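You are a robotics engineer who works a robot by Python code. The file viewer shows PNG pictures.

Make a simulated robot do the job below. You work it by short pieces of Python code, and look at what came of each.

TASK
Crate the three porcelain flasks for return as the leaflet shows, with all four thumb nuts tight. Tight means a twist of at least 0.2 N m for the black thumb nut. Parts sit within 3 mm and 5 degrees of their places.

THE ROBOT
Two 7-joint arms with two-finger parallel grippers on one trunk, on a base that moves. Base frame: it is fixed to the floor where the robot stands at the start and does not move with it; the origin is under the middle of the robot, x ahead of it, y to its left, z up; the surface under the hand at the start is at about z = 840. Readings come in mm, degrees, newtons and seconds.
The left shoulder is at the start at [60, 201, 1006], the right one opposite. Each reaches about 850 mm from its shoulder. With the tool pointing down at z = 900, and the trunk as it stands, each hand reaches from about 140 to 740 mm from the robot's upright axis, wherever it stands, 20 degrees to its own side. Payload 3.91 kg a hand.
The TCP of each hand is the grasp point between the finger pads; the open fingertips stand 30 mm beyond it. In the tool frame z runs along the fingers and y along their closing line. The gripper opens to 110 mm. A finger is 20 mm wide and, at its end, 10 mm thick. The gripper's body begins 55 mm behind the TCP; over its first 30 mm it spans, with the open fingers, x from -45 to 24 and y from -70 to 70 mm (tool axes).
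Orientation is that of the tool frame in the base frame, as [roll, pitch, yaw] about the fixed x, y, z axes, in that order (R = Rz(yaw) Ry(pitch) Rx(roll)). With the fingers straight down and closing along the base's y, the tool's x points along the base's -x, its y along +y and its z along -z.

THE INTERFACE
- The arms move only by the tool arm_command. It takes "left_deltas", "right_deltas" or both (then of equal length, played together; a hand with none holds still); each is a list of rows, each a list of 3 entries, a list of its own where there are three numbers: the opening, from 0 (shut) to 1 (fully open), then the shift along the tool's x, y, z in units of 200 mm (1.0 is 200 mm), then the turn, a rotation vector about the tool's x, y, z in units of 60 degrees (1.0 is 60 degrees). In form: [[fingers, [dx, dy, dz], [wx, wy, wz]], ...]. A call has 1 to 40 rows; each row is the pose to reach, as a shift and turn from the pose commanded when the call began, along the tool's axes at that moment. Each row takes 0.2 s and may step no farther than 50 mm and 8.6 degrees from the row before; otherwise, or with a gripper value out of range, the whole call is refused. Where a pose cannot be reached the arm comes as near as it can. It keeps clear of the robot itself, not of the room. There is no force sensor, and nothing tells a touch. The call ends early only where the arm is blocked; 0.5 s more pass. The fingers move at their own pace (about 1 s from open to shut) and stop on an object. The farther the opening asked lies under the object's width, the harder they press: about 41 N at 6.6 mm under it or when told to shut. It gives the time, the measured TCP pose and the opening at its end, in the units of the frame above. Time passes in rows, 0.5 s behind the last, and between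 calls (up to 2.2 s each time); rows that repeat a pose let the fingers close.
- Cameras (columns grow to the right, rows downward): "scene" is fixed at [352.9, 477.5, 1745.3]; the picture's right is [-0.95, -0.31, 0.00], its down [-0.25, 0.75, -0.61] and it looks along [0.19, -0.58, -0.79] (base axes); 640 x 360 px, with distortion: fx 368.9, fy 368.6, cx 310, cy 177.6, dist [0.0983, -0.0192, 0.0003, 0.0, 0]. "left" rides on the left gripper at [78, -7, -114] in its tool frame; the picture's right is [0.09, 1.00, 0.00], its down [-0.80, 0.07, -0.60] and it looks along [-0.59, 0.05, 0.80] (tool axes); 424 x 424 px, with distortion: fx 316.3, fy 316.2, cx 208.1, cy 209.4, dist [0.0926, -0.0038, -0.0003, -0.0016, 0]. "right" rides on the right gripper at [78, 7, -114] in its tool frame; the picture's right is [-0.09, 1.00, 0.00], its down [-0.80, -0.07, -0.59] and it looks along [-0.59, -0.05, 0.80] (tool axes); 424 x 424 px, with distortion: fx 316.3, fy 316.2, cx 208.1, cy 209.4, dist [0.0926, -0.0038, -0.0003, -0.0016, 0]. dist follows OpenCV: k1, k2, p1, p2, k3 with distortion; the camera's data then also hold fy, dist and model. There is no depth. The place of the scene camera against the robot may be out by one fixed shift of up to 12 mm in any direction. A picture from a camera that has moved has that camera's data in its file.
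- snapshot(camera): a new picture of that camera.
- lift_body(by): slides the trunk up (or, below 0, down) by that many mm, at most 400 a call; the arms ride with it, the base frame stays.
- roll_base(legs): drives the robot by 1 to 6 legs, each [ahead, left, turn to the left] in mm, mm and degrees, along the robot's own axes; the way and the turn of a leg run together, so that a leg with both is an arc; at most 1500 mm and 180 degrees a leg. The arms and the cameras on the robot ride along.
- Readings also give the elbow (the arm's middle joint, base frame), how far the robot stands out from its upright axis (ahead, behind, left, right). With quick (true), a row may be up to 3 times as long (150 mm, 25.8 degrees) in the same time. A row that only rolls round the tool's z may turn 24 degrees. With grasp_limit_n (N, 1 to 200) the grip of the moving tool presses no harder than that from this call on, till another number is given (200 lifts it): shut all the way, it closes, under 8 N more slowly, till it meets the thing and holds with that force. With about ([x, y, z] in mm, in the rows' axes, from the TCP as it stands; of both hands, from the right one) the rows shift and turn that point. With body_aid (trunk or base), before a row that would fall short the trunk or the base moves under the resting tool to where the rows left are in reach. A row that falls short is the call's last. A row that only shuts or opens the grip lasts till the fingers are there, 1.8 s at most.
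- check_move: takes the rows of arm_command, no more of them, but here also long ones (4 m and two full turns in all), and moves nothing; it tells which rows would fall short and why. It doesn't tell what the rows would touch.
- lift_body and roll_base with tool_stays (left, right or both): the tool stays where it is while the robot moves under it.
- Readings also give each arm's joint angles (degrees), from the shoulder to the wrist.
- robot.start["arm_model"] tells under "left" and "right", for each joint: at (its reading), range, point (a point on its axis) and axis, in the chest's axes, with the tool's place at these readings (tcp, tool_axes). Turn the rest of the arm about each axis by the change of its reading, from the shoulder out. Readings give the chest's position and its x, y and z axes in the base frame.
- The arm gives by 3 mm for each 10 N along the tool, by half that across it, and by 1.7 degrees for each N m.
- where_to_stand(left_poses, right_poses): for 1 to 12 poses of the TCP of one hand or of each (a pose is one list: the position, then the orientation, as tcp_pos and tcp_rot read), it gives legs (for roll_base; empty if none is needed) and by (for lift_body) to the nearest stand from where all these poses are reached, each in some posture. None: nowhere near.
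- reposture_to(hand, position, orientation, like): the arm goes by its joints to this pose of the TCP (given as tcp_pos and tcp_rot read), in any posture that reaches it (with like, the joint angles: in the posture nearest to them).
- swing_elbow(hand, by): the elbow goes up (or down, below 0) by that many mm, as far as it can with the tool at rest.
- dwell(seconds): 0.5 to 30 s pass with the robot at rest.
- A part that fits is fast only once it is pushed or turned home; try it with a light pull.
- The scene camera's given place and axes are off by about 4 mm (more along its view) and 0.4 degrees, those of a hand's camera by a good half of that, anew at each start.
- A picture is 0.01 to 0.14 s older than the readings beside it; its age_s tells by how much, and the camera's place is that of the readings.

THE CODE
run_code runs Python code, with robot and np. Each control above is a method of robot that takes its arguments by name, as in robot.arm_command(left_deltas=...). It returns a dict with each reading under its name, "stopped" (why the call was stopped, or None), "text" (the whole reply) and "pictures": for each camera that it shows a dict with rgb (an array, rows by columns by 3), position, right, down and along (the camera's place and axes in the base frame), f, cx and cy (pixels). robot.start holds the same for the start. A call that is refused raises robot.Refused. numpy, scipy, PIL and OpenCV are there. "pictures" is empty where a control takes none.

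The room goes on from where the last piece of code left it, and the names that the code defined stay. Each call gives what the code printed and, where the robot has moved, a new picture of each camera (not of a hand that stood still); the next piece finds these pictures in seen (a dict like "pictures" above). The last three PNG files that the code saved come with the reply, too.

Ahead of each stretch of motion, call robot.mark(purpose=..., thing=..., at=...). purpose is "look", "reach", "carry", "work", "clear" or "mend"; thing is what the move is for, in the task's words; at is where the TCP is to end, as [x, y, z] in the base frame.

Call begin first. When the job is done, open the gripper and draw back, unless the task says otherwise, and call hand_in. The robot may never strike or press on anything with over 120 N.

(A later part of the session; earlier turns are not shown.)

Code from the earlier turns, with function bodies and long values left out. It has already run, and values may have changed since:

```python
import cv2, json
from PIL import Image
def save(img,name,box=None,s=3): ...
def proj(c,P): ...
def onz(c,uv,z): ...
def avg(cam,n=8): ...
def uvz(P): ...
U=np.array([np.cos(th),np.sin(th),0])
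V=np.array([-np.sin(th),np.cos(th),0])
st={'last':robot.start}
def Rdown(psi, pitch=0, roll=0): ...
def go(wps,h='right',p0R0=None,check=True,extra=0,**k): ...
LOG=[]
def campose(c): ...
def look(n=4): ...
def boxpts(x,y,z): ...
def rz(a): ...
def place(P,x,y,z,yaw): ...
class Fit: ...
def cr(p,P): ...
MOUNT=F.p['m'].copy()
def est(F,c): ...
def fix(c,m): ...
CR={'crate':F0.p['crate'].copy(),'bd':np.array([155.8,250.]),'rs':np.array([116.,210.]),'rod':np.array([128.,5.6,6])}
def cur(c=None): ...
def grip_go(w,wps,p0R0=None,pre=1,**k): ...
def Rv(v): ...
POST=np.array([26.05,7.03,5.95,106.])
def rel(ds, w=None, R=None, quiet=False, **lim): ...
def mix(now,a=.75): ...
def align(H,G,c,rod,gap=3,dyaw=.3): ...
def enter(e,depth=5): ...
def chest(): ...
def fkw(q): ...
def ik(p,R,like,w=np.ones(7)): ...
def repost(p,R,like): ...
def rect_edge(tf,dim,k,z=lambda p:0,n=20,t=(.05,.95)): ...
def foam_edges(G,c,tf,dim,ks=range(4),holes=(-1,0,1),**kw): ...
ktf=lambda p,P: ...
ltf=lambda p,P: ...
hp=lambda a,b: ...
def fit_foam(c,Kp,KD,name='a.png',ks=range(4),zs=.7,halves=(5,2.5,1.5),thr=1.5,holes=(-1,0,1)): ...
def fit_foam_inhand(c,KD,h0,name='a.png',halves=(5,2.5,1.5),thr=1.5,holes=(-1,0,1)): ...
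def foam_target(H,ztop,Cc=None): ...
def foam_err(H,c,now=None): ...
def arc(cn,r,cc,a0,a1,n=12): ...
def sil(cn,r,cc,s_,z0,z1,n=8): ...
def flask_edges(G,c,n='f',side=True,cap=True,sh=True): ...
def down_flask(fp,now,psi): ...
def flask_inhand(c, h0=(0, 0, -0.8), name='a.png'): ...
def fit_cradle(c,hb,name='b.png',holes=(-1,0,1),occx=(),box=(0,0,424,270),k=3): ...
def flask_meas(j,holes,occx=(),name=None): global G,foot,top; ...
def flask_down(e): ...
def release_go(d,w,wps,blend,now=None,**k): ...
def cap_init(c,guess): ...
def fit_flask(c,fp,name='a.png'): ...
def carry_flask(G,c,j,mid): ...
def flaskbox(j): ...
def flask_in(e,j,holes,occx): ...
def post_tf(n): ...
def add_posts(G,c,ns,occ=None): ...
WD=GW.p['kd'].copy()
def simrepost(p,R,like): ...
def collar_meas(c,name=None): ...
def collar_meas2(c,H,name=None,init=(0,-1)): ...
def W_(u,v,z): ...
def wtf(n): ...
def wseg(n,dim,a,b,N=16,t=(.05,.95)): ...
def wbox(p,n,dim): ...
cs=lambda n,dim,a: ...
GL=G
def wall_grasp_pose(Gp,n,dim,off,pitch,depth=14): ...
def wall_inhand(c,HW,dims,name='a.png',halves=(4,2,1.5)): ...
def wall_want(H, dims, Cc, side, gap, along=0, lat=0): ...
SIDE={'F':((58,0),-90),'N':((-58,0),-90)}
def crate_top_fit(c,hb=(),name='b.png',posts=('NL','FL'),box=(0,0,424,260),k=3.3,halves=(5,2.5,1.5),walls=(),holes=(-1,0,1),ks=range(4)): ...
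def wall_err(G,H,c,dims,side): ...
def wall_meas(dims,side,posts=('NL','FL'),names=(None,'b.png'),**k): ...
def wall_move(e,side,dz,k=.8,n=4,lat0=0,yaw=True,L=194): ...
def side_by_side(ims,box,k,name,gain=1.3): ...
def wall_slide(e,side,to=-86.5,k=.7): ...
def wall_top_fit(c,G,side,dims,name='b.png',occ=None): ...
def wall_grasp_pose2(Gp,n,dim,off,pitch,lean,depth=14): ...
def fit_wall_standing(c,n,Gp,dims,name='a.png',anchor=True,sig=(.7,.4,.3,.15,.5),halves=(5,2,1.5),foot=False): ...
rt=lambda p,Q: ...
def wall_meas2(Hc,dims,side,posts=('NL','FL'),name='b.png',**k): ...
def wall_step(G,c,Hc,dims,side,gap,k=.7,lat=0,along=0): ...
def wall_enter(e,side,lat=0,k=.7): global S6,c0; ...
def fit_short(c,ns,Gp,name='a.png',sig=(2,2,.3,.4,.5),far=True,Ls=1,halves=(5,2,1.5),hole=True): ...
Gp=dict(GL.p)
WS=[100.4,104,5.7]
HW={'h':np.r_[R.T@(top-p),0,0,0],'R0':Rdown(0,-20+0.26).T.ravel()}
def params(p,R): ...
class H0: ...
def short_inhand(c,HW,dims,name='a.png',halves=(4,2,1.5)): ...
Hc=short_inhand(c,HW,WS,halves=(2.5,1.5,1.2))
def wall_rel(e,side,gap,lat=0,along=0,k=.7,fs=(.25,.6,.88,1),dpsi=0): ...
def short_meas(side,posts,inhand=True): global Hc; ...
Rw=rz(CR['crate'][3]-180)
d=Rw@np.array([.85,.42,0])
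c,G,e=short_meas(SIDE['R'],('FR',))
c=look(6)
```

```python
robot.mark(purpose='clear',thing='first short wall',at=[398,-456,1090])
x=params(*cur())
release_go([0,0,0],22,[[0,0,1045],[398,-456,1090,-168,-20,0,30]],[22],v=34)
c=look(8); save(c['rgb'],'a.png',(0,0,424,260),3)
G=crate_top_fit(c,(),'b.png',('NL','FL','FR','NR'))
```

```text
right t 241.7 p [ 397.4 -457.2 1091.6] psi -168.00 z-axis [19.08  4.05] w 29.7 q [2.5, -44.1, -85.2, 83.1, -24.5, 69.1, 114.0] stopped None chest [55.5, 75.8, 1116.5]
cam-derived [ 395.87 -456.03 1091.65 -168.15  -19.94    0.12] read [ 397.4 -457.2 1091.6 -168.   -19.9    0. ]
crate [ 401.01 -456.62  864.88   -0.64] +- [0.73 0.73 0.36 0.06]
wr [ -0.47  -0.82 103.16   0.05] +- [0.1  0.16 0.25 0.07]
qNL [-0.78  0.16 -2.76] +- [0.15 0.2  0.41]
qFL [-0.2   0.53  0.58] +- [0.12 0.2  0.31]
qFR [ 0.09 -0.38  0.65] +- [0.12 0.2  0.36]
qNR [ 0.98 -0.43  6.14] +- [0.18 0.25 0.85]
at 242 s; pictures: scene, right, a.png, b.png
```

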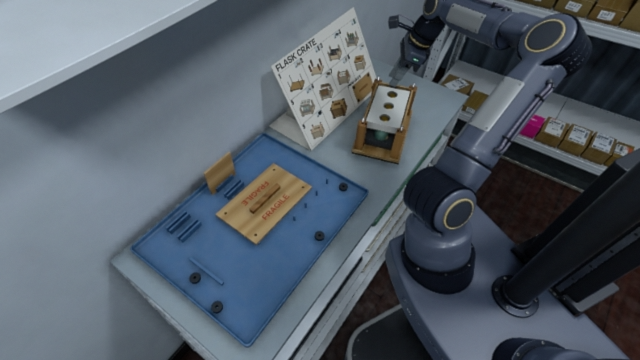

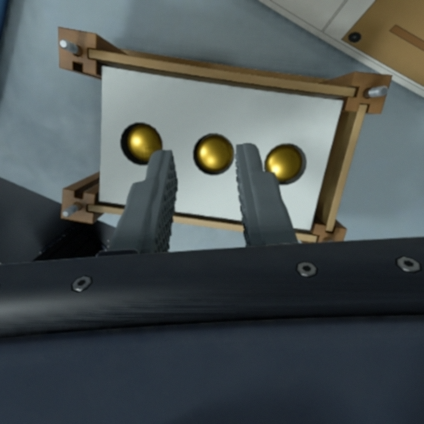

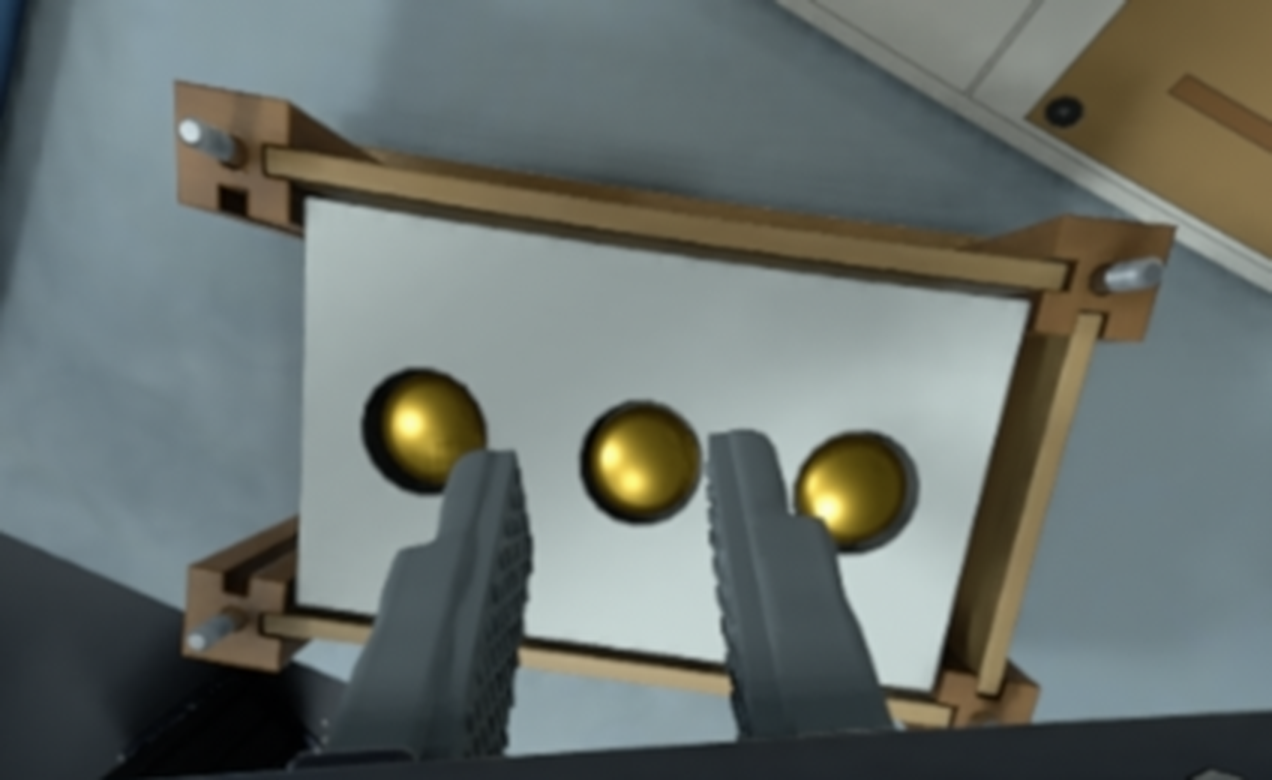

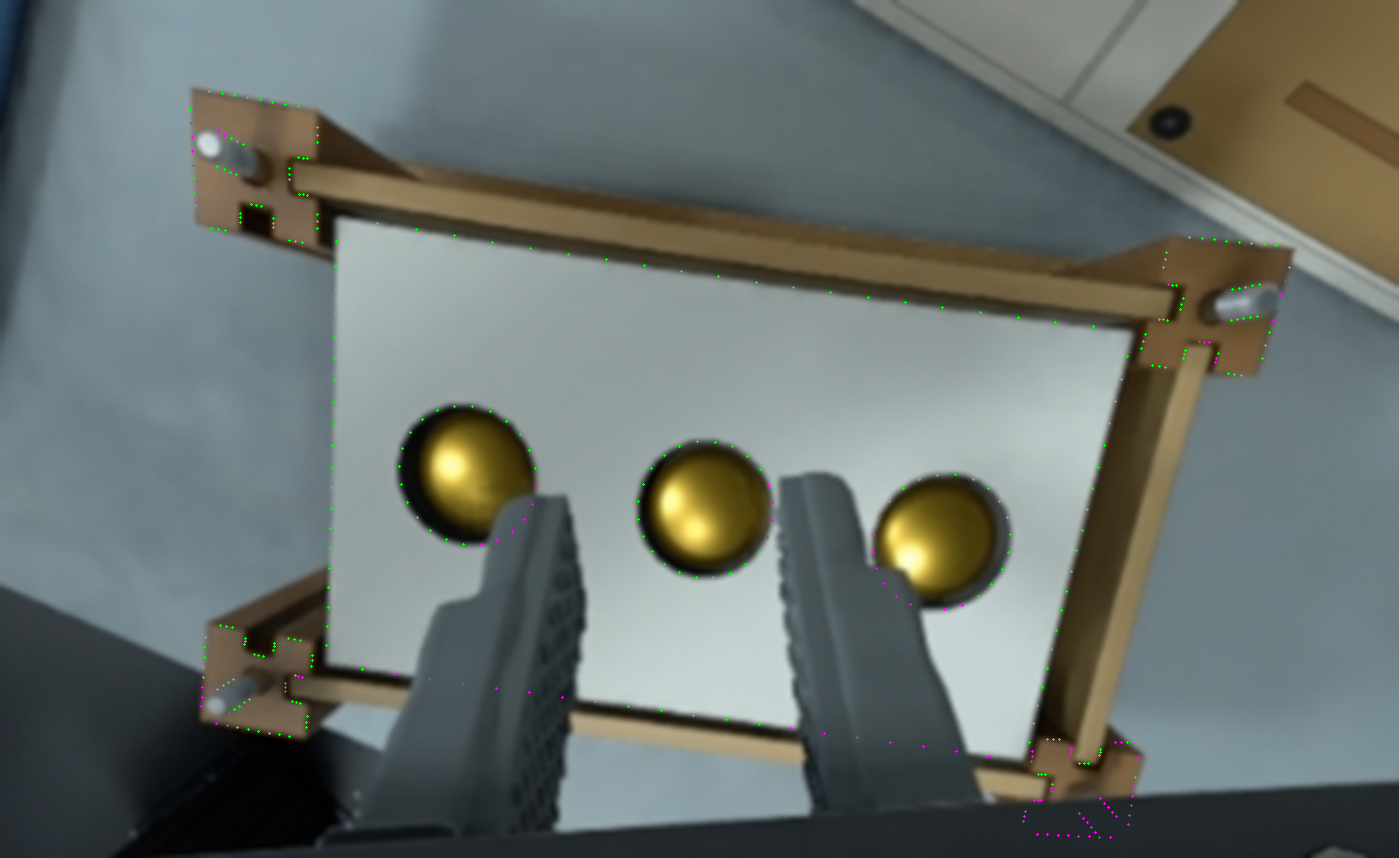

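```python
c=avg('right',24); c['w']=LOG[-1]['w']; c['tcp']=LOG[-1]['tcp']; cP=c
G=crate_top_fit(c,(),None,('NL','FL','FR','NR'))
G.draw(c,'a.png',(295,210,365,255),18,1.2); save(c['rgb'],'b.png',(295,210,365,255),18)
# rectified top view at post-top height
def rect_view(G,c,z,xr,yr,s=6,name='c.png',gain=1.2,lines=()):
    xs=np.arange(xr[0],xr[1],1/s); ys=np.arange(yr[0],yr[1],1/s); Xg,Yg=np.meshgrid(xs,ys[::-1])
    P=cr(G.p,np.c_[Xg.ravel(),Yg.ravel(),np.full(Xg.size,z)]); u=proj(G.cam(G.view(c)),P).astype(np.float32)
    im=cv2.remap(c['rgb'],u[:,0].reshape(Xg.shape),u[:,1].reshape(Xg.shape),cv2.INTER_CUBIC); im=np.clip(im*float(gain),0,255).astype(np.uint8)
    for L in lines: cv2.polylines(im,[np.array([[(a[0]-xr[0])*s,(yr[1]-a[1])*s] for a in L]).round().astype(np.int32)],True,(255,0,0),1)
    Image.fromarray(im).save(name)
sq=lambda x,y,h=13:[(x-h,y-h),(x+h,y-h),(x+h,y+h),(x-h,y+h)]
rect_view(G,c,106,(-80,80),(-125,-70),8,lines=[sq(-58,-105),sq(58,-105)])
```

```text
crate [ 401.02 -456.66  864.88   -0.64] +- [0.73 0.73 0.36 0.06]
wr [ -0.49  -0.78 103.16   0.04] +- [0.1  0.16 0.25 0.07]
qNL [-0.81  0.19 -2.72] +- [0.15 0.2  0.41]
qFL [-0.21  0.59  0.6 ] +- [0.12 0.2  0.31]
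qFR [ 0.08 -0.34  0.68] +- [0.11 0.2  0.36]
qNR [ 0.97 -0.39  6.16] +- [0.18 0.25 0.85]
at 242 s; pictures: a.png, b.png, c.png
```

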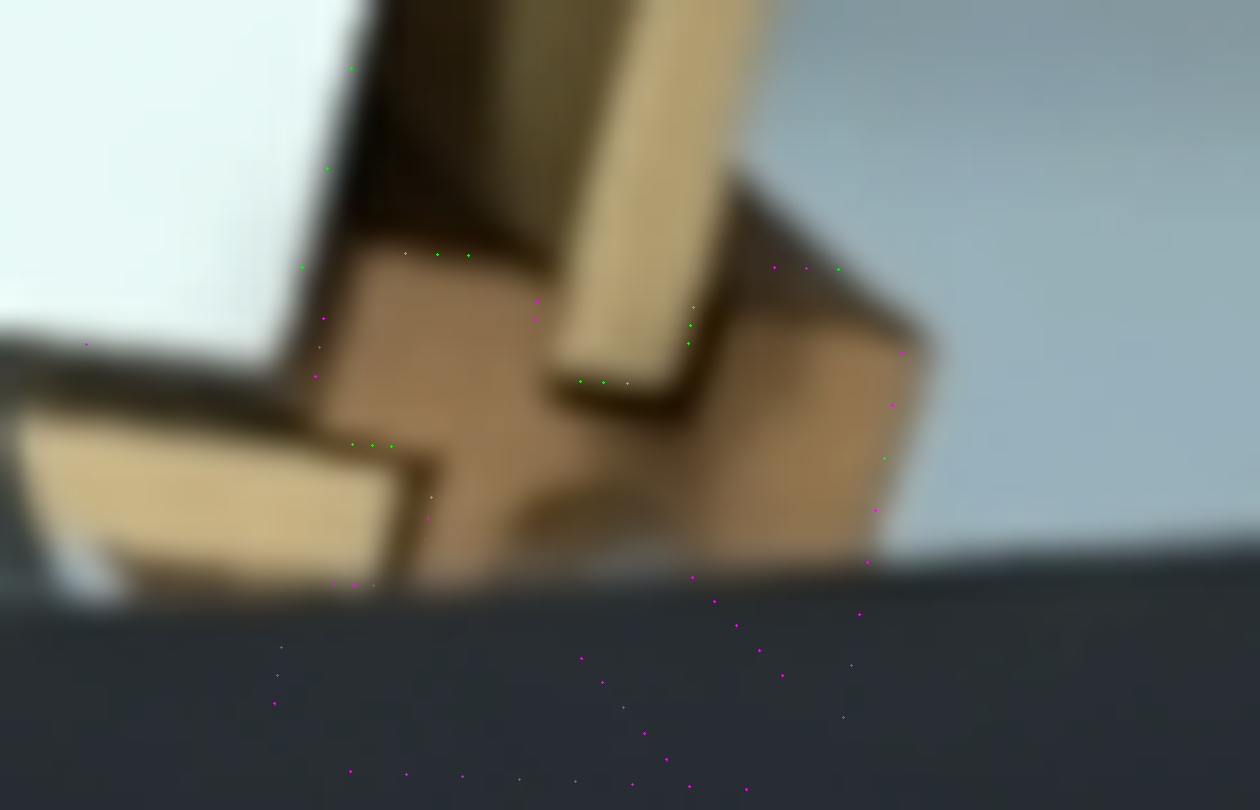

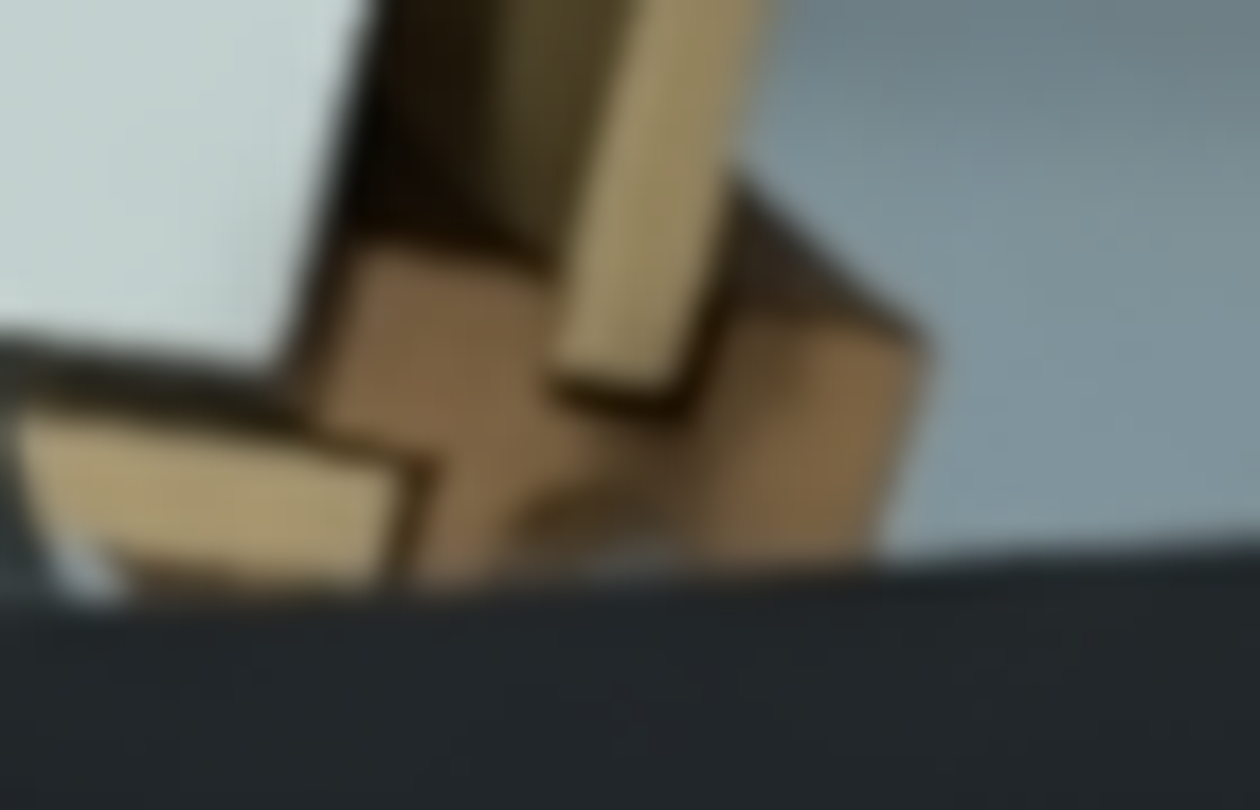

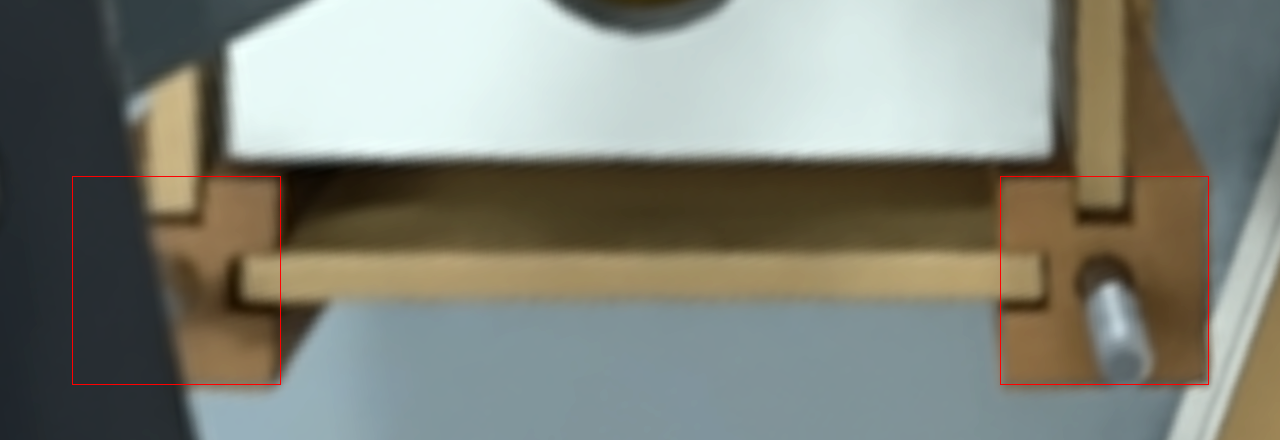

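```python
QP={n:G.p['q'+n].copy() for n in ('NL','FL','FR')}; WREL2=G.p['wr'].copy(); CR['crate']=G.p['crate'].copy()
for i in (79,80,88,89):
    cc=fix(LOG[i],MOUNT); im=LOG[i]['rgb'].astype(float).mean(2)
    for row in (30,200):
        a=im[row-3:row+4].mean(0); g=np.diff(a); js=[j for j in range(230,400) if abs(g[j])>5 and abs(g[j])>=abs(g[j-1]) and abs(g[j])>abs(g[j+1])]
        print(i,row,[(j,int(g[j]),round(float(uvz(onz(cc,[j+.5,row],840))[0,0]),1)) for j in js])
print(uvz(np.r_[Gp['S2'][:2],0]), uvz(np.r_[GL.p['L2'][:2],0]), params(*LOG[80]['tcp']), uvz(LOG[80]['tcp'][0]))
save(LOG[80]['rgb'],'a.png',(0,0,424,424),2.4)
```

```text
79 30 [(248, -7, 837.2), (254, 16, 842.5), (258, -21, 846.0), (265, 15, 852.2), (280, -18, 865.4), (283, 8, 868.1), (291, 11, 875.1)]
79 200 [(232, -35, 815.6), (238, 26, 821.9), (244, 6, 828.2), (282, -13, 868.0), (289, 11, 875.3)]
80 30 [(253, -8, 839.2), (261, 14, 844.7), (266, -16, 848.2), (274, 17, 853.7), (294, -21, 867.5), (298, 14, 870.2), (307, 7, 876.4), (311, 7, 879.1)]
80 200 [(235, 28, 822.1), (240, 7, 826.2), (278, -15, 857.3), (290, -5, 867.1), (304, 12, 878.4)]
88 30 [(295, -6, 841.8), (303, 16, 848.2), (308, -25, 852.2), (314, 12, 857.0), (327, -20, 867.3), (330, 19, 869.6), (344, 6, 880.6)]
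88 200 [(244, 7, 795.4), (282, -6, 832.0), (291, 5, 840.5), (294, -8, 843.3), (301, 12, 850.0), (305, -21, 853.7), (309, 5, 857.5), (316, 8, 864.0), (319, -9, 866.8), (322, 8, 869.6), (330, 5, 877.0), (334, 5, 880.7)]
89 30 [(311, 7, 840.0), (314, -8, 842.0), (327, 13, 850.7), (332, -18, 854.0), (338, 13, 858.0), (353, -11, 867.9)]
89 200 [(230, 6, 778.5), (239, 5, 785.9), (267, -6, 808.9), (291, 5, 828.4), (294, 17, 830.8), (307, -16, 841.2), (312, -6, 845.2), (321, 9, 852.3), (325, -13, 855.4), (335, 8, 863.3), (342, -23, 868.7), (344, 23, 870.3)]
[[807.47 179.15   0.  ]] [[805.28 354.03   0.  ]] [ 874.3   80.1  959.8 -107.2  -20.2    1.7] [[802.46 356.18 959.8 ]]
at 242 s; pictures: a.png
```

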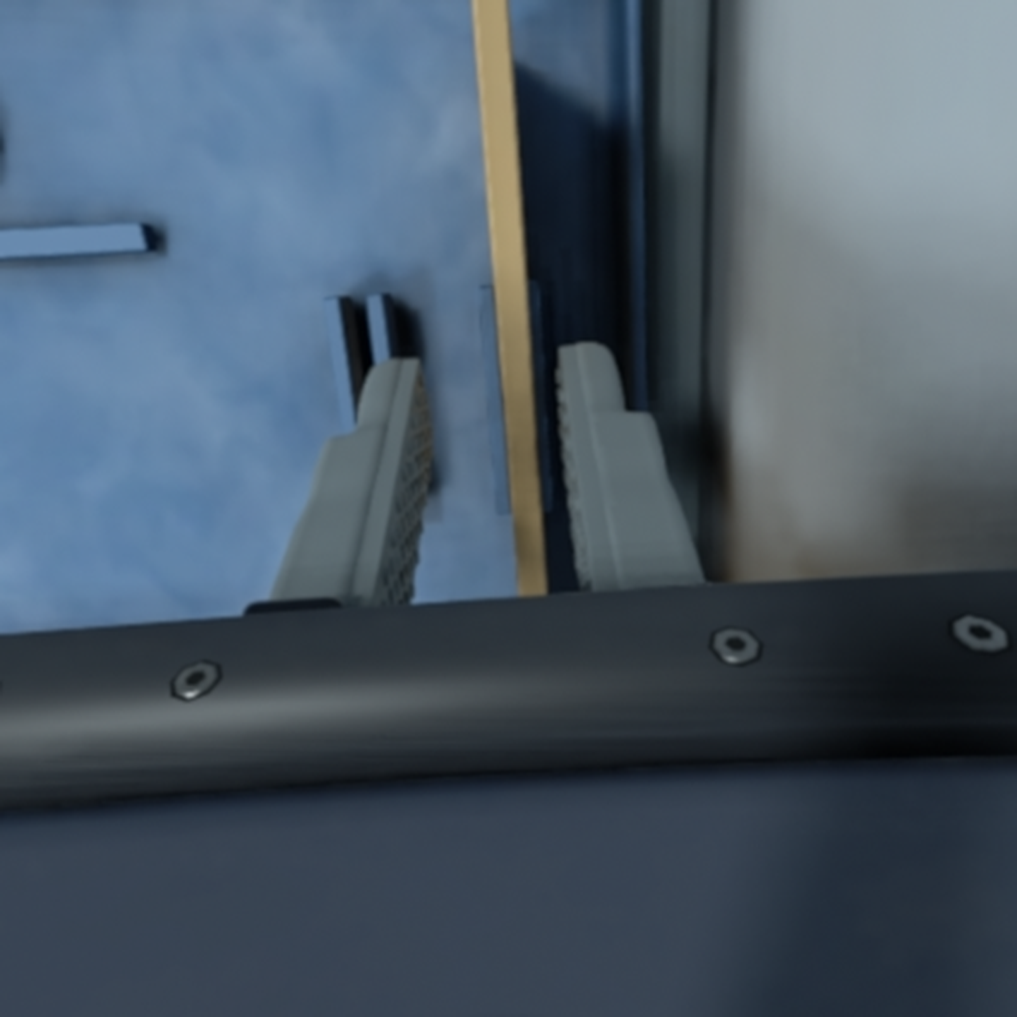

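```python
pg,Rg=wall_grasp_pose2(Gp,'S2',WS,0,-20,2.0); xg=params(pg,Rg); print(xg,uvz(pg))
hv=xg[:3]+Rg@np.zeros(3)+[0,0,45]-5*U[:3] if len(U)==3 else xg[:3]+[0,0,45]-5*np.r_[U,0]
U3=np.r_[U[:2],0]; V3=np.r_[V[:2],0]
wps=[[560,-250,1085,-135,-20,0,28],[*(hv-14*U3+[0,0,40]),*xg[3:],28],[*hv,*xg[3:],28]]
robot.mark(purpose='reach',thing='second short wall',at=[float(a) for a in xg[:3].round()])
go(wps,p0R0=cur(),blend=[120,25],extra=1)
c=look(8); save(c['rgb'],'b.png',(0,0,424,260),3)
G=fit_short(c,['S2'],Gp,sig=(.8,.8,.3,.25,.4),Ls=.3); print(uvz(est(G,c)[0]))
```

```text
[ 815.2   -97.69  960.62 -107.2   -19.99    2.13] [[803.49 168.83 960.62]]
right t 245.9 p [ 808.8  -94.3 1004.4] psi -107.00 z-axis [ 7.99 17.93] w 28.8 q [-94.7, -48.5, -114.6, 60.7, -43.1, 70.5, 116.6] stopped None chest [57.6, 76.8, 1117.2]
cam-derived [ 809.    -92.95 1003.53 -106.98  -19.86    2.37] read [ 808.8  -94.3 1004.4 -107.   -19.9    2.4]
e0 [-1.38  0.57  0.83 -0.01 -0.06 -0.02] +- [0.51 0.5  0.57 0.07 0.07 0.07]
wl [100.42 104.06   5.78] +- [0.26 0.38 0.08]
h2 [762.69  13.35 858.99] +- [0.36 0.35 0.4 ]
S2 [ 823.55  -89.37  842.54 -108.05    1.13] +- [0.5  0.42 0.29 0.13 0.23]
0S2[34]-0.26 0S2[39]0.24 0end[4]-0.00 0far[4]-0.00 0vert[14]-0.71
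[[ 794.52  170.63 1002.89]]
at 246 s; pictures: scene, right, b.png, a.png
```

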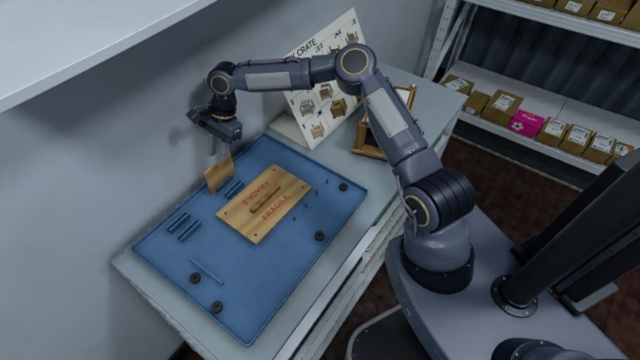

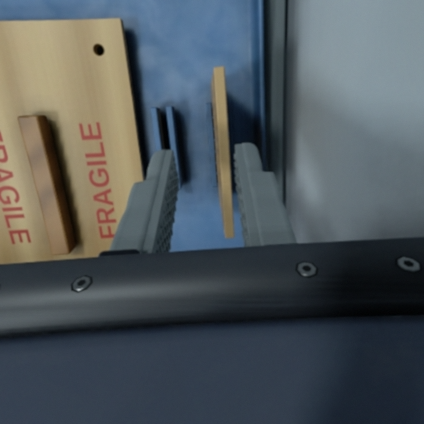

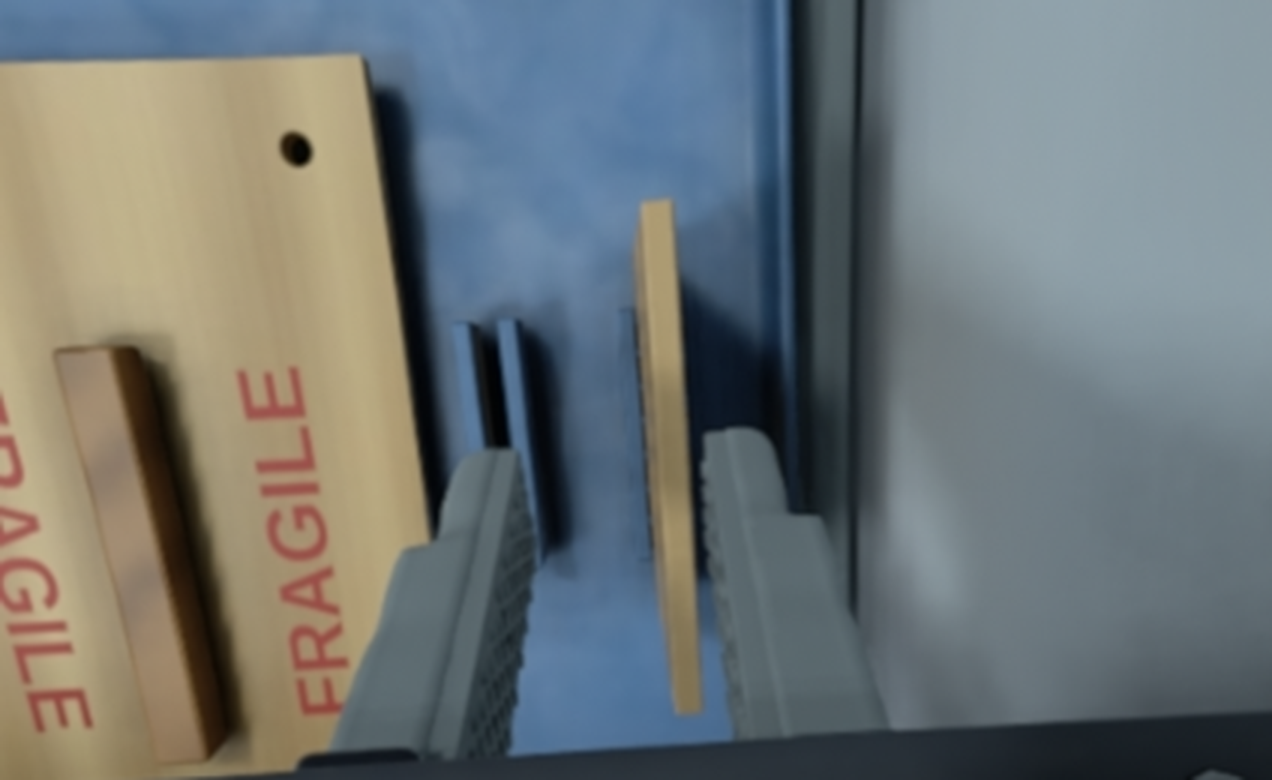

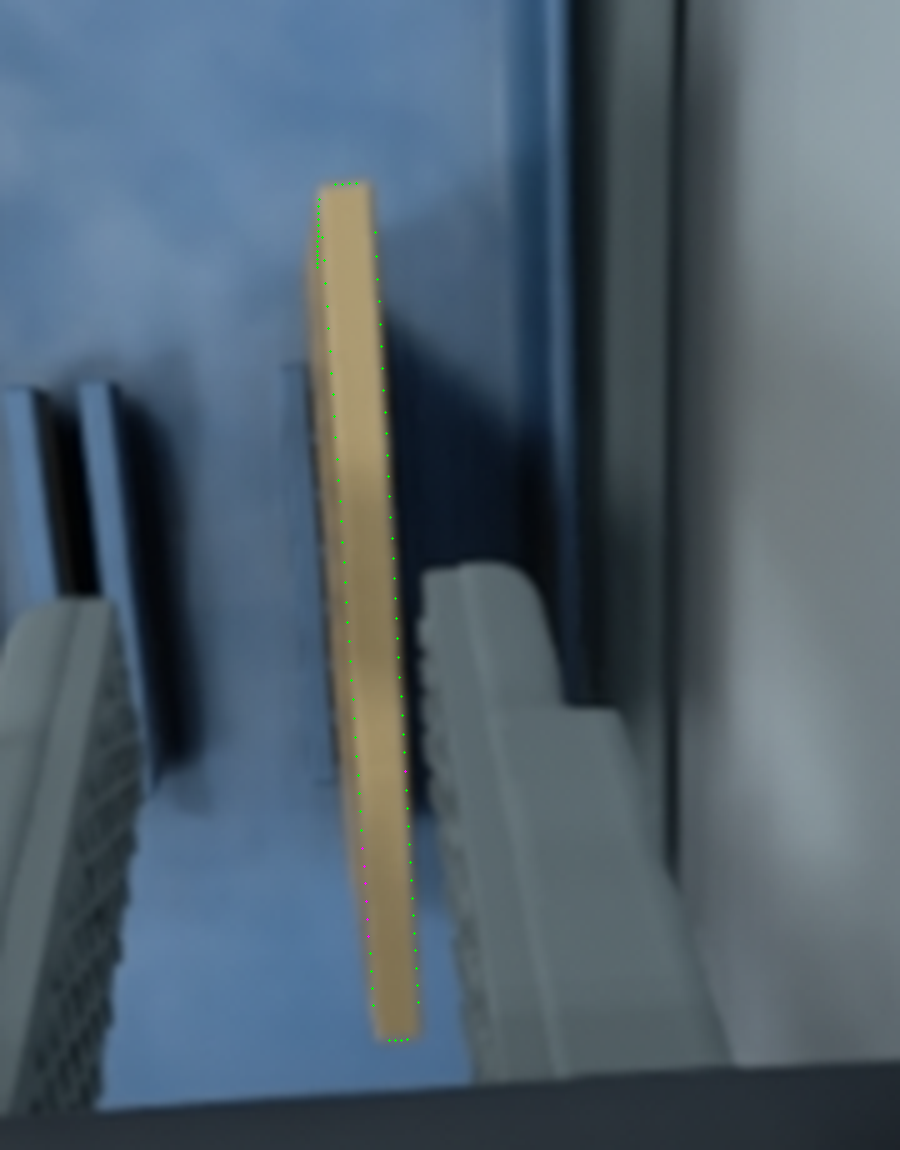

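```python
G=fit_short(c,['S2'],Gp,sig=(.8,.8,.3,.25,.01),Ls=.3,name='c.png'); Gp['S2']=G.p['S2'].copy()
pg,Rg=wall_grasp_pose2(Gp,'S2',WS,0,-20,2.0); xg=params(pg,Rg); print(xg,params(*est(G,c)),st['cmd'])
go([[*xg[:2],xg[2]+22,*xg[3:],24],[*xg,20]],p0R0=mix(est(G,c),.55),blend=8,v=16)
c=look(8)
G=fit_short(c,['S2'],Gp,sig=(.6,.6,.3,.15,.01),far=False,Ls=0)
pg,Rg=wall_grasp_pose2(G.p,'S2',WS,0,-20,2.0); p,R=est(G,c); print('want',params(pg,Rg),'is',params(p,R),'err in wall frame',rz(G.p['S2'][3]).T@(p-pg))
```

```text
e0 [-1.1   0.6   0.63 -0.01 -0.02 -0.02] +- [0.48 0.5  0.57 0.07 0.06 0.07]
wl [100.48 104.11   5.79] +- [0.26 0.38 0.08]
h2 [762.94  13.27 858.92] +- [0.35 0.35 0.4 ]
S2 [ 822.36  -89.    842.56 -107.96    0.21] +- [0.41 0.42 0.29 0.13 0.01]
0S2[34]-0.18 0S2[39]0.26 0end[4]0.00 0far[4]-0.01 0vert[12]-0.08
[ 815.27  -97.49  960.62 -107.24  -19.99    2.13] [ 807.65  -93.23 1003.1  -106.98  -19.85    2.35] [ 810.47  -96.08 1005.62 -107.2   -19.99    2.13   28.  ]
right t 247.4 p [817.4 -97.2 962.8] psi -107.10 z-axis [ 7.61 17.95] w 19.6 q [-96.0, -53.1, -116.6, 59.0, -45.1, 67.9, 115.3] stopped None chest [57.6, 76.8, 1117.2]
cam-derived [ 815.62  -97.05  960.61 -107.14  -19.92    1.99] read [ 817.4  -97.2  962.8 -107.1  -19.8    2. ]
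e0 [-0.67 -0.39 -0.37  0.02  0.02  0.04] +- [0.45 0.54 0.8  0.07 0.07 0.06]
wl [100.4  104.04   5.79] +- [0.   0.4  0.07]
h2 [762.94  13.19 858.88] +- [0.35 0.34 0.39]
S2 [ 822.08  -89.08  842.52 -107.78    0.21] +- [0.39 0.36 0.3  0.1  0.01]
0S2[36]0.05 0S2[36]0.15 0end[4]0.01 0vert[8]1.08
want [ 815.02  -97.59  960.62 -107.05  -19.99    2.13] is [ 815.25  -96.33  960.84 -107.16  -19.94    2.02] err in wall frame [-1.27 -0.17  0.22]
at 247 s; pictures: scene, right, c.png, a.png
```

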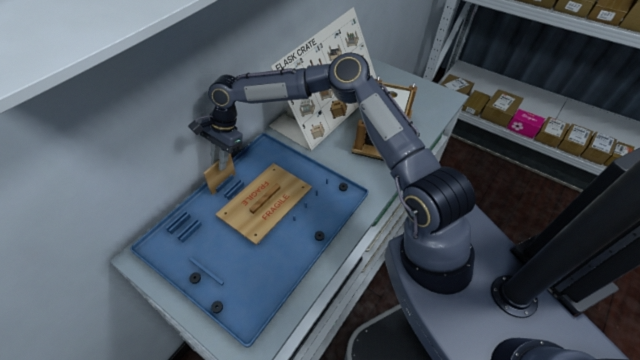

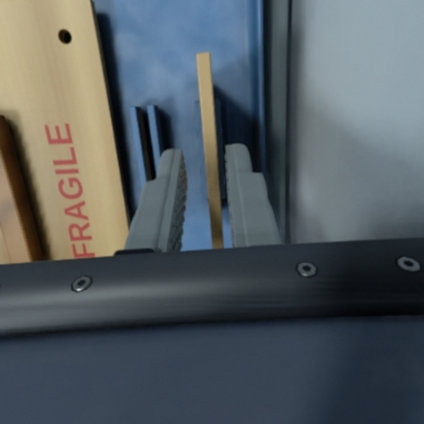

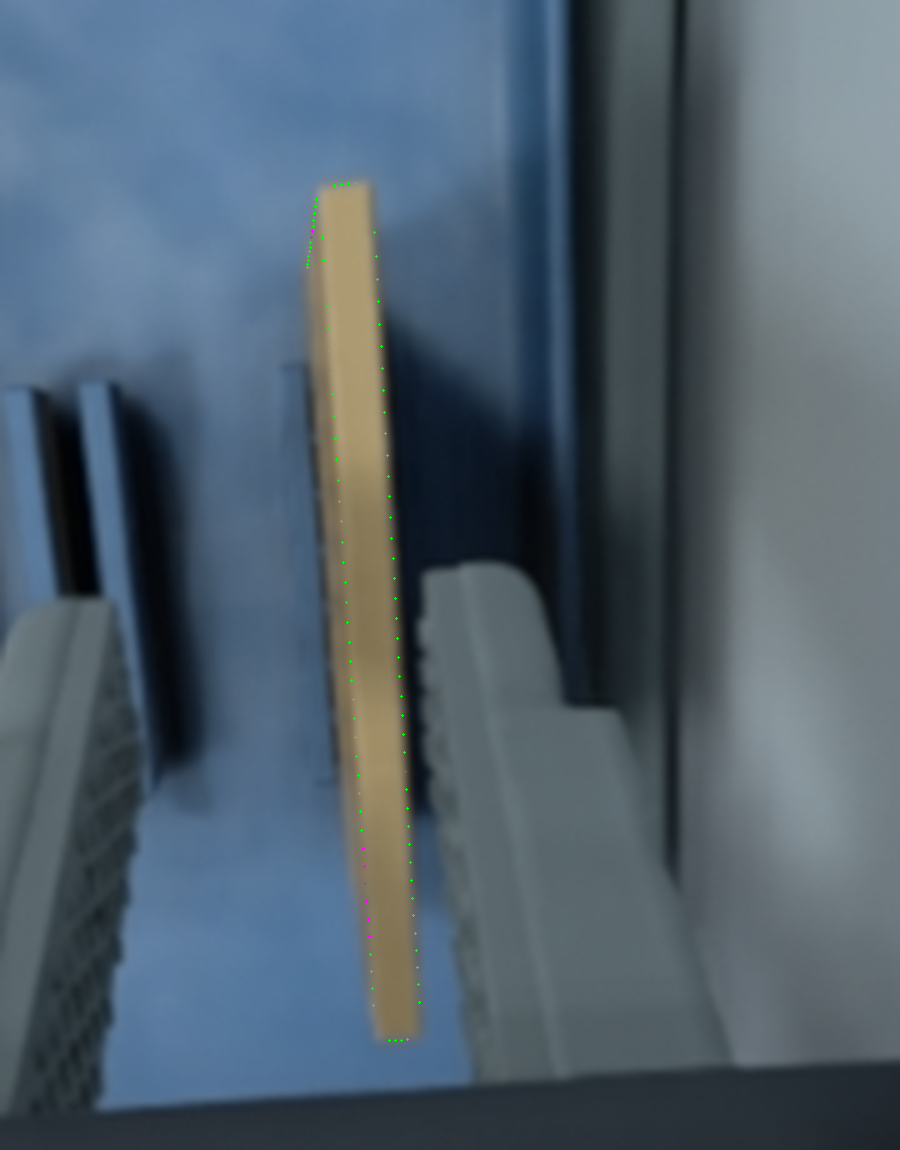

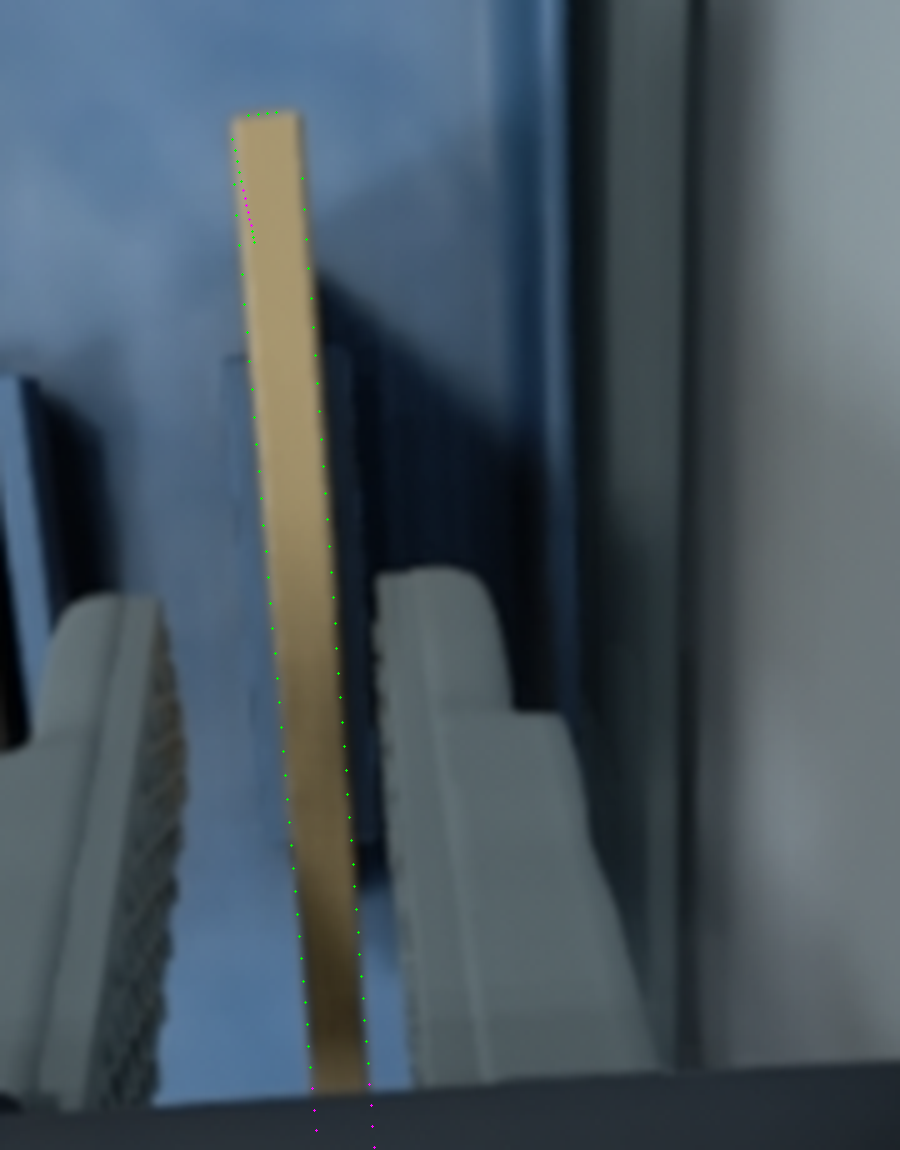

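```python
p,R=est(G,c); top=wtf('S2')(G.p,[[0,0,104]])[0]
HW={'h':np.r_[R.T@(top-p),0,0,0],'R0':Rdown(0,-19.93).T.ravel()}; print(HW['h'])
pw,Rw=wall_want(H0(HW),WS,CR['crate']+[0,0,0,.43],((0,105),-180),31,along=.5); pw,_=wall_want(H0(HW),WS,CR['crate'],((0,105),-180+.43),31,along=.5); xw=params(pw,Rw); print(xw)
x=params(p,R)
robot.mark(purpose='carry',thing='second short wall',at=[float(a) for a in (xw[:3]-[0,0,118]).round()])
grip_go(0,[[*(x[:3]+[0,0,28]-.8*U3),*x[3:],0],[*(x[:3]+[0,0,75]-8*U3),*x[3:],0],[560,-235,1132,-150,-20,0,0],[xw[0]+25,xw[1]+18,1132,*xw[3:],0],[*xw,0]],p0R0=(p,R),blend=[5,35,120,20],v=38)
c=look(8)
def crate_fit2(c,hb=(),posts=(),name='b.png',box=(0,0,424,260),k=3.3,halves=(5,2.5,1.5)):
    G=Fit(); G.view(c,.8,.05)
    for n,v in CR.items(): G.par(n,v,0)
    G.par('crate',CR['crate'],[1.5,1.5,.4,.4]); G.par('post',POST,0); G.par('kd',WD,0); G.par('wr',WREL2,[.12,.12,.2,.05])
    pc,Rc_=campose(c); hbw=[np.array(b)@Rc_.T+pc for b in hb]; oc=lambda p:hbw
    G.wtf=lambda p,P:cr(p,place(P,*p['wr'][:3],p['wr'][3]-90))
    for n in posts: G.par('q'+n,QP[n],[.2,.2,.5])
    foam_edges(G,c,G.wtf,'kd',occ=oc); add_posts(G,c,posts,occ=oc)
    G.solve(halves); G.report(['crate','wr']+['q'+n for n in posts])
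    if name: G.draw(c,name,box,k)
    return G
def short_meas2(c,inhand=True):
    global Hc
    if inhand: Hc=short_inhand(c,HW,WS,halves=(2.5,1.5,1.2))
    hb=[Hc.tf(boxpts((-WS[0]/2,WS[0]/2),(-3,3),(0,-WS[1])))]
    G=crate_fit2(c,hb,('FL',)); e,top=wall_err(G,Hc,c,WS,SIDE['L']); e[:,:2]-=[[.5,-.45],[.5,.3]]; print('to grooves',e.round(2).tolist()); return G,e
G,e=short_meas2(c)
```

```text
[ 3.53  3.43 16.64  0.    0.    0.  ]
[ 392.7  -351.63 1120.32 -180.21  -19.93    0.  ]
right t 252.6 p [ 394.1 -351.5 1120.5] psi 179.80 z-axis [19.78 -0.07] w 4.6 q [26.0, -43.7, -60.6, 105.8, -25.7, 62.1, 136.9] stopped None chest [56.6, 77.9, 1116.3]
cam-derived [ 392.68 -350.59 1120.18 -180.26  -20.08   -0.03] read [ 394.1 -351.5 1120.5 -180.2  -20.2    0. ]
d [-0.17 -0.24 -0.15  0.29  0.05  0.31] +- [0.1  0.11 0.49 0.07 0.22 0.16]
th [5.5] +- [0.07]
0top-1[25]0.23 0top1[15]-0.24 0foot[23]-0.08 0vert[16]-0.05 0end[5]0.03
crate [ 401.95 -456.16  864.84   -0.62] +- [0.74 0.74 0.36 0.09]
wr [ -0.53  -0.62 103.15   0.09] +- [0.11 0.11 0.19 0.05]
qFL [-0.1   0.34  0.98] +- [0.15 0.14 0.44]
near foot (along,across,gap) [ 1.12 -0.73 31.12] far foot [ 1.11  0.46 30.77] top mid [ 1.49 -0.61 30.95]
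to grooves [[0.62, -0.28, 31.12], [0.61, 0.16, 30.77]]
at 253 s; pictures: scene, right, a.png, b.png
```

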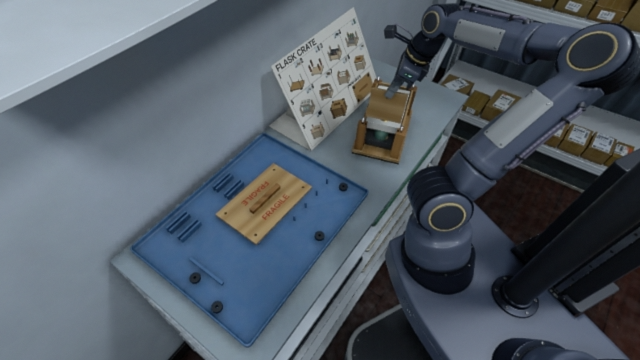

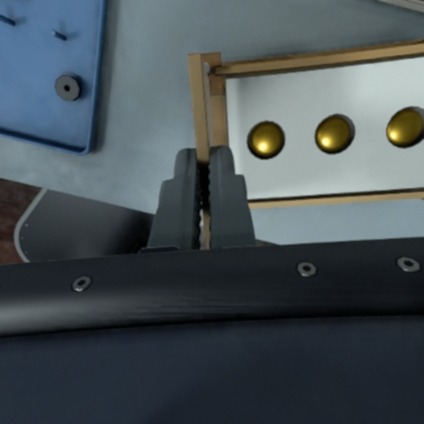

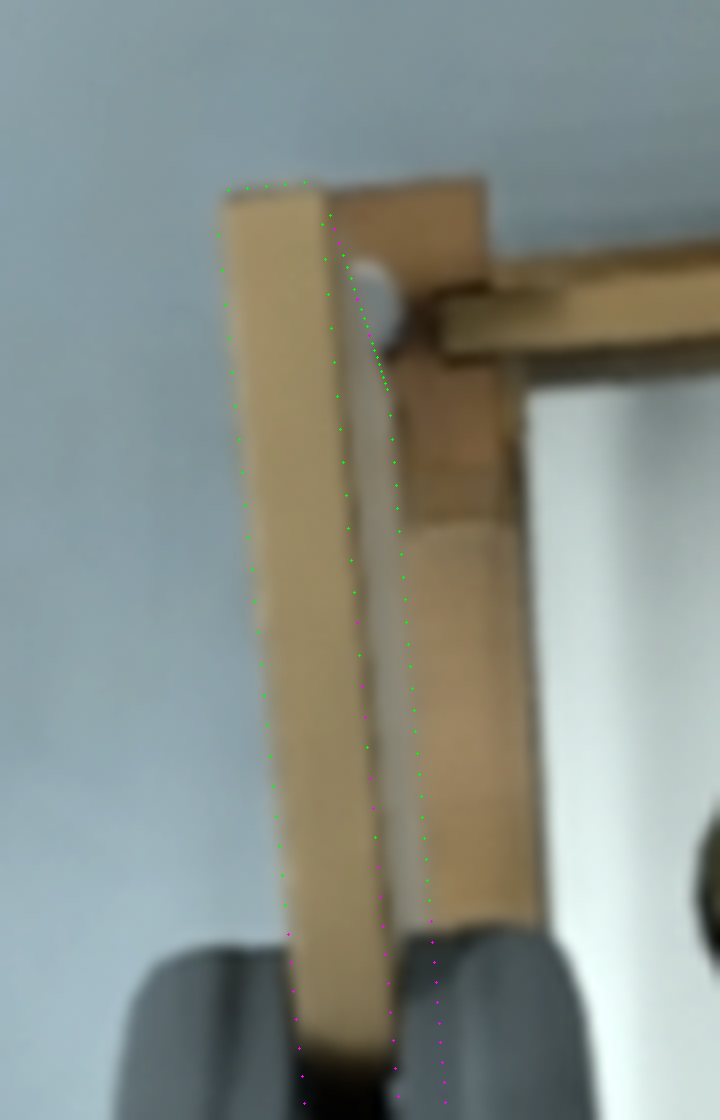

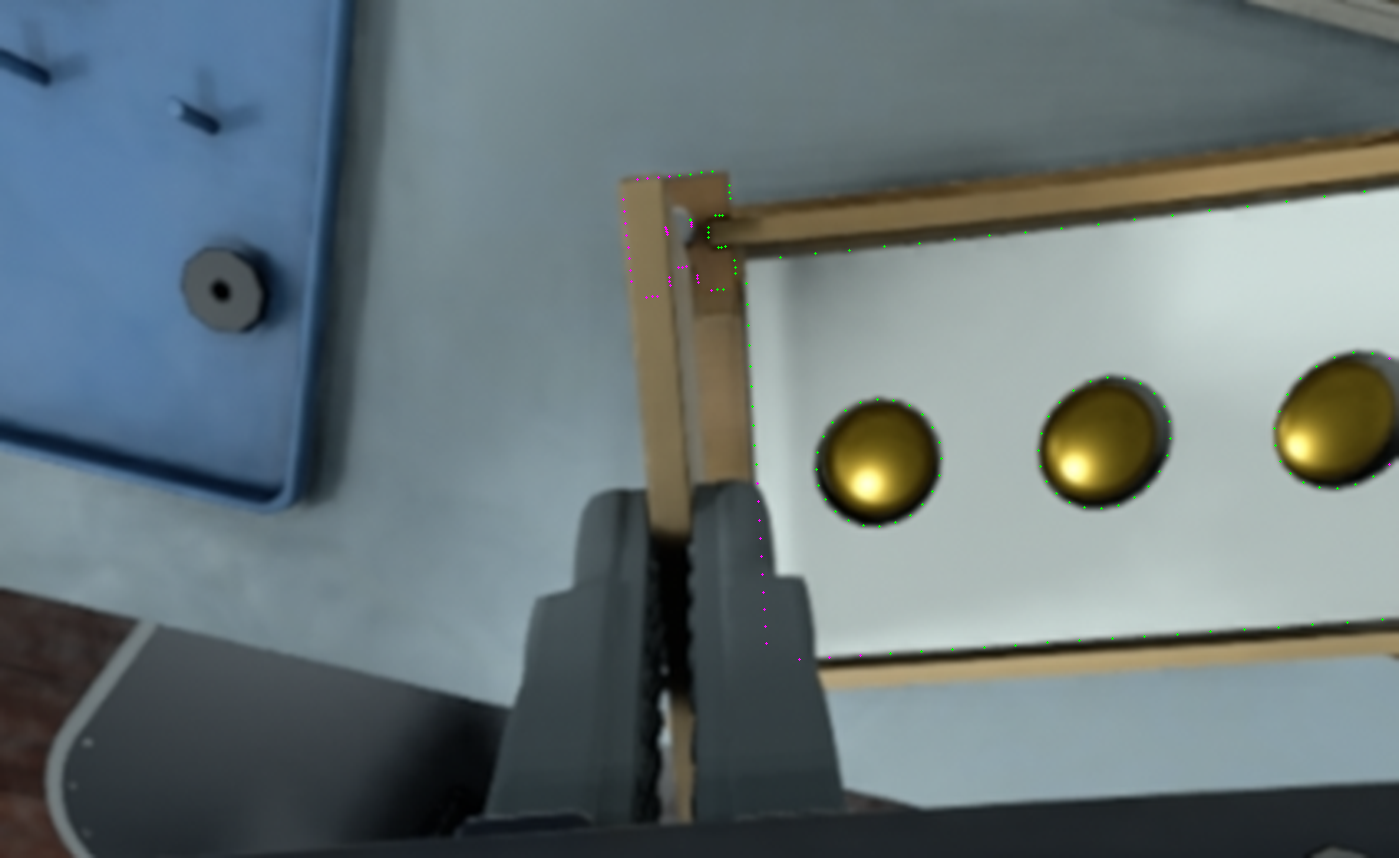

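```python
wall_rel(e,SIDE['L'],3,k=.7,dpsi=-.15)
c=look(8); G,e=short_meas2(c)
```

```text
right t 253.7 p [ 393.4 -353.9 1091. ] psi 179.90 z-axis [19.88 -0.03] w 4.6 q [23.5, -43.4, -65.4, 108.7, -26.8, 56.9, 136.3] stopped None chest [56.6, 77.8, 1116.3]
cam-derived [ 394.18 -352.34 1090.55 -180.14  -20.13    0.01] read [ 393.4 -353.9 1091.  -180.1  -20.3    0. ]
d [ 0.14 -0.67 -0.09  0.28  0.13 -0.32] +- [0.11 0.12 0.49 0.07 0.22 0.2 ]
th [5.61] +- [0.07]
0top-1[22]0.18 0top1[22]-0.17 0foot[23]-0.16 0vert[17]-0.10 0end[5]-0.07
crate [ 402.22 -456.75  864.85   -0.54] +- [0.74 0.73 0.36 0.09]
wr [ -0.53  -0.71 103.14   0.07] +- [0.11 0.11 0.19 0.05]
qFL [-0.08  0.39  0.62] +- [0.15 0.14 0.32]
near foot (along,across,gap) [-0.09  0.36  1.61] far foot [-0.09  0.5   1.04] top mid [ 0.49 -0.09  1.32]
to grooves [[-0.59, 0.81, 1.61], [-0.59, 0.2, 1.04]]
at 254 s; pictures: scene, right, a.png, b.png
```

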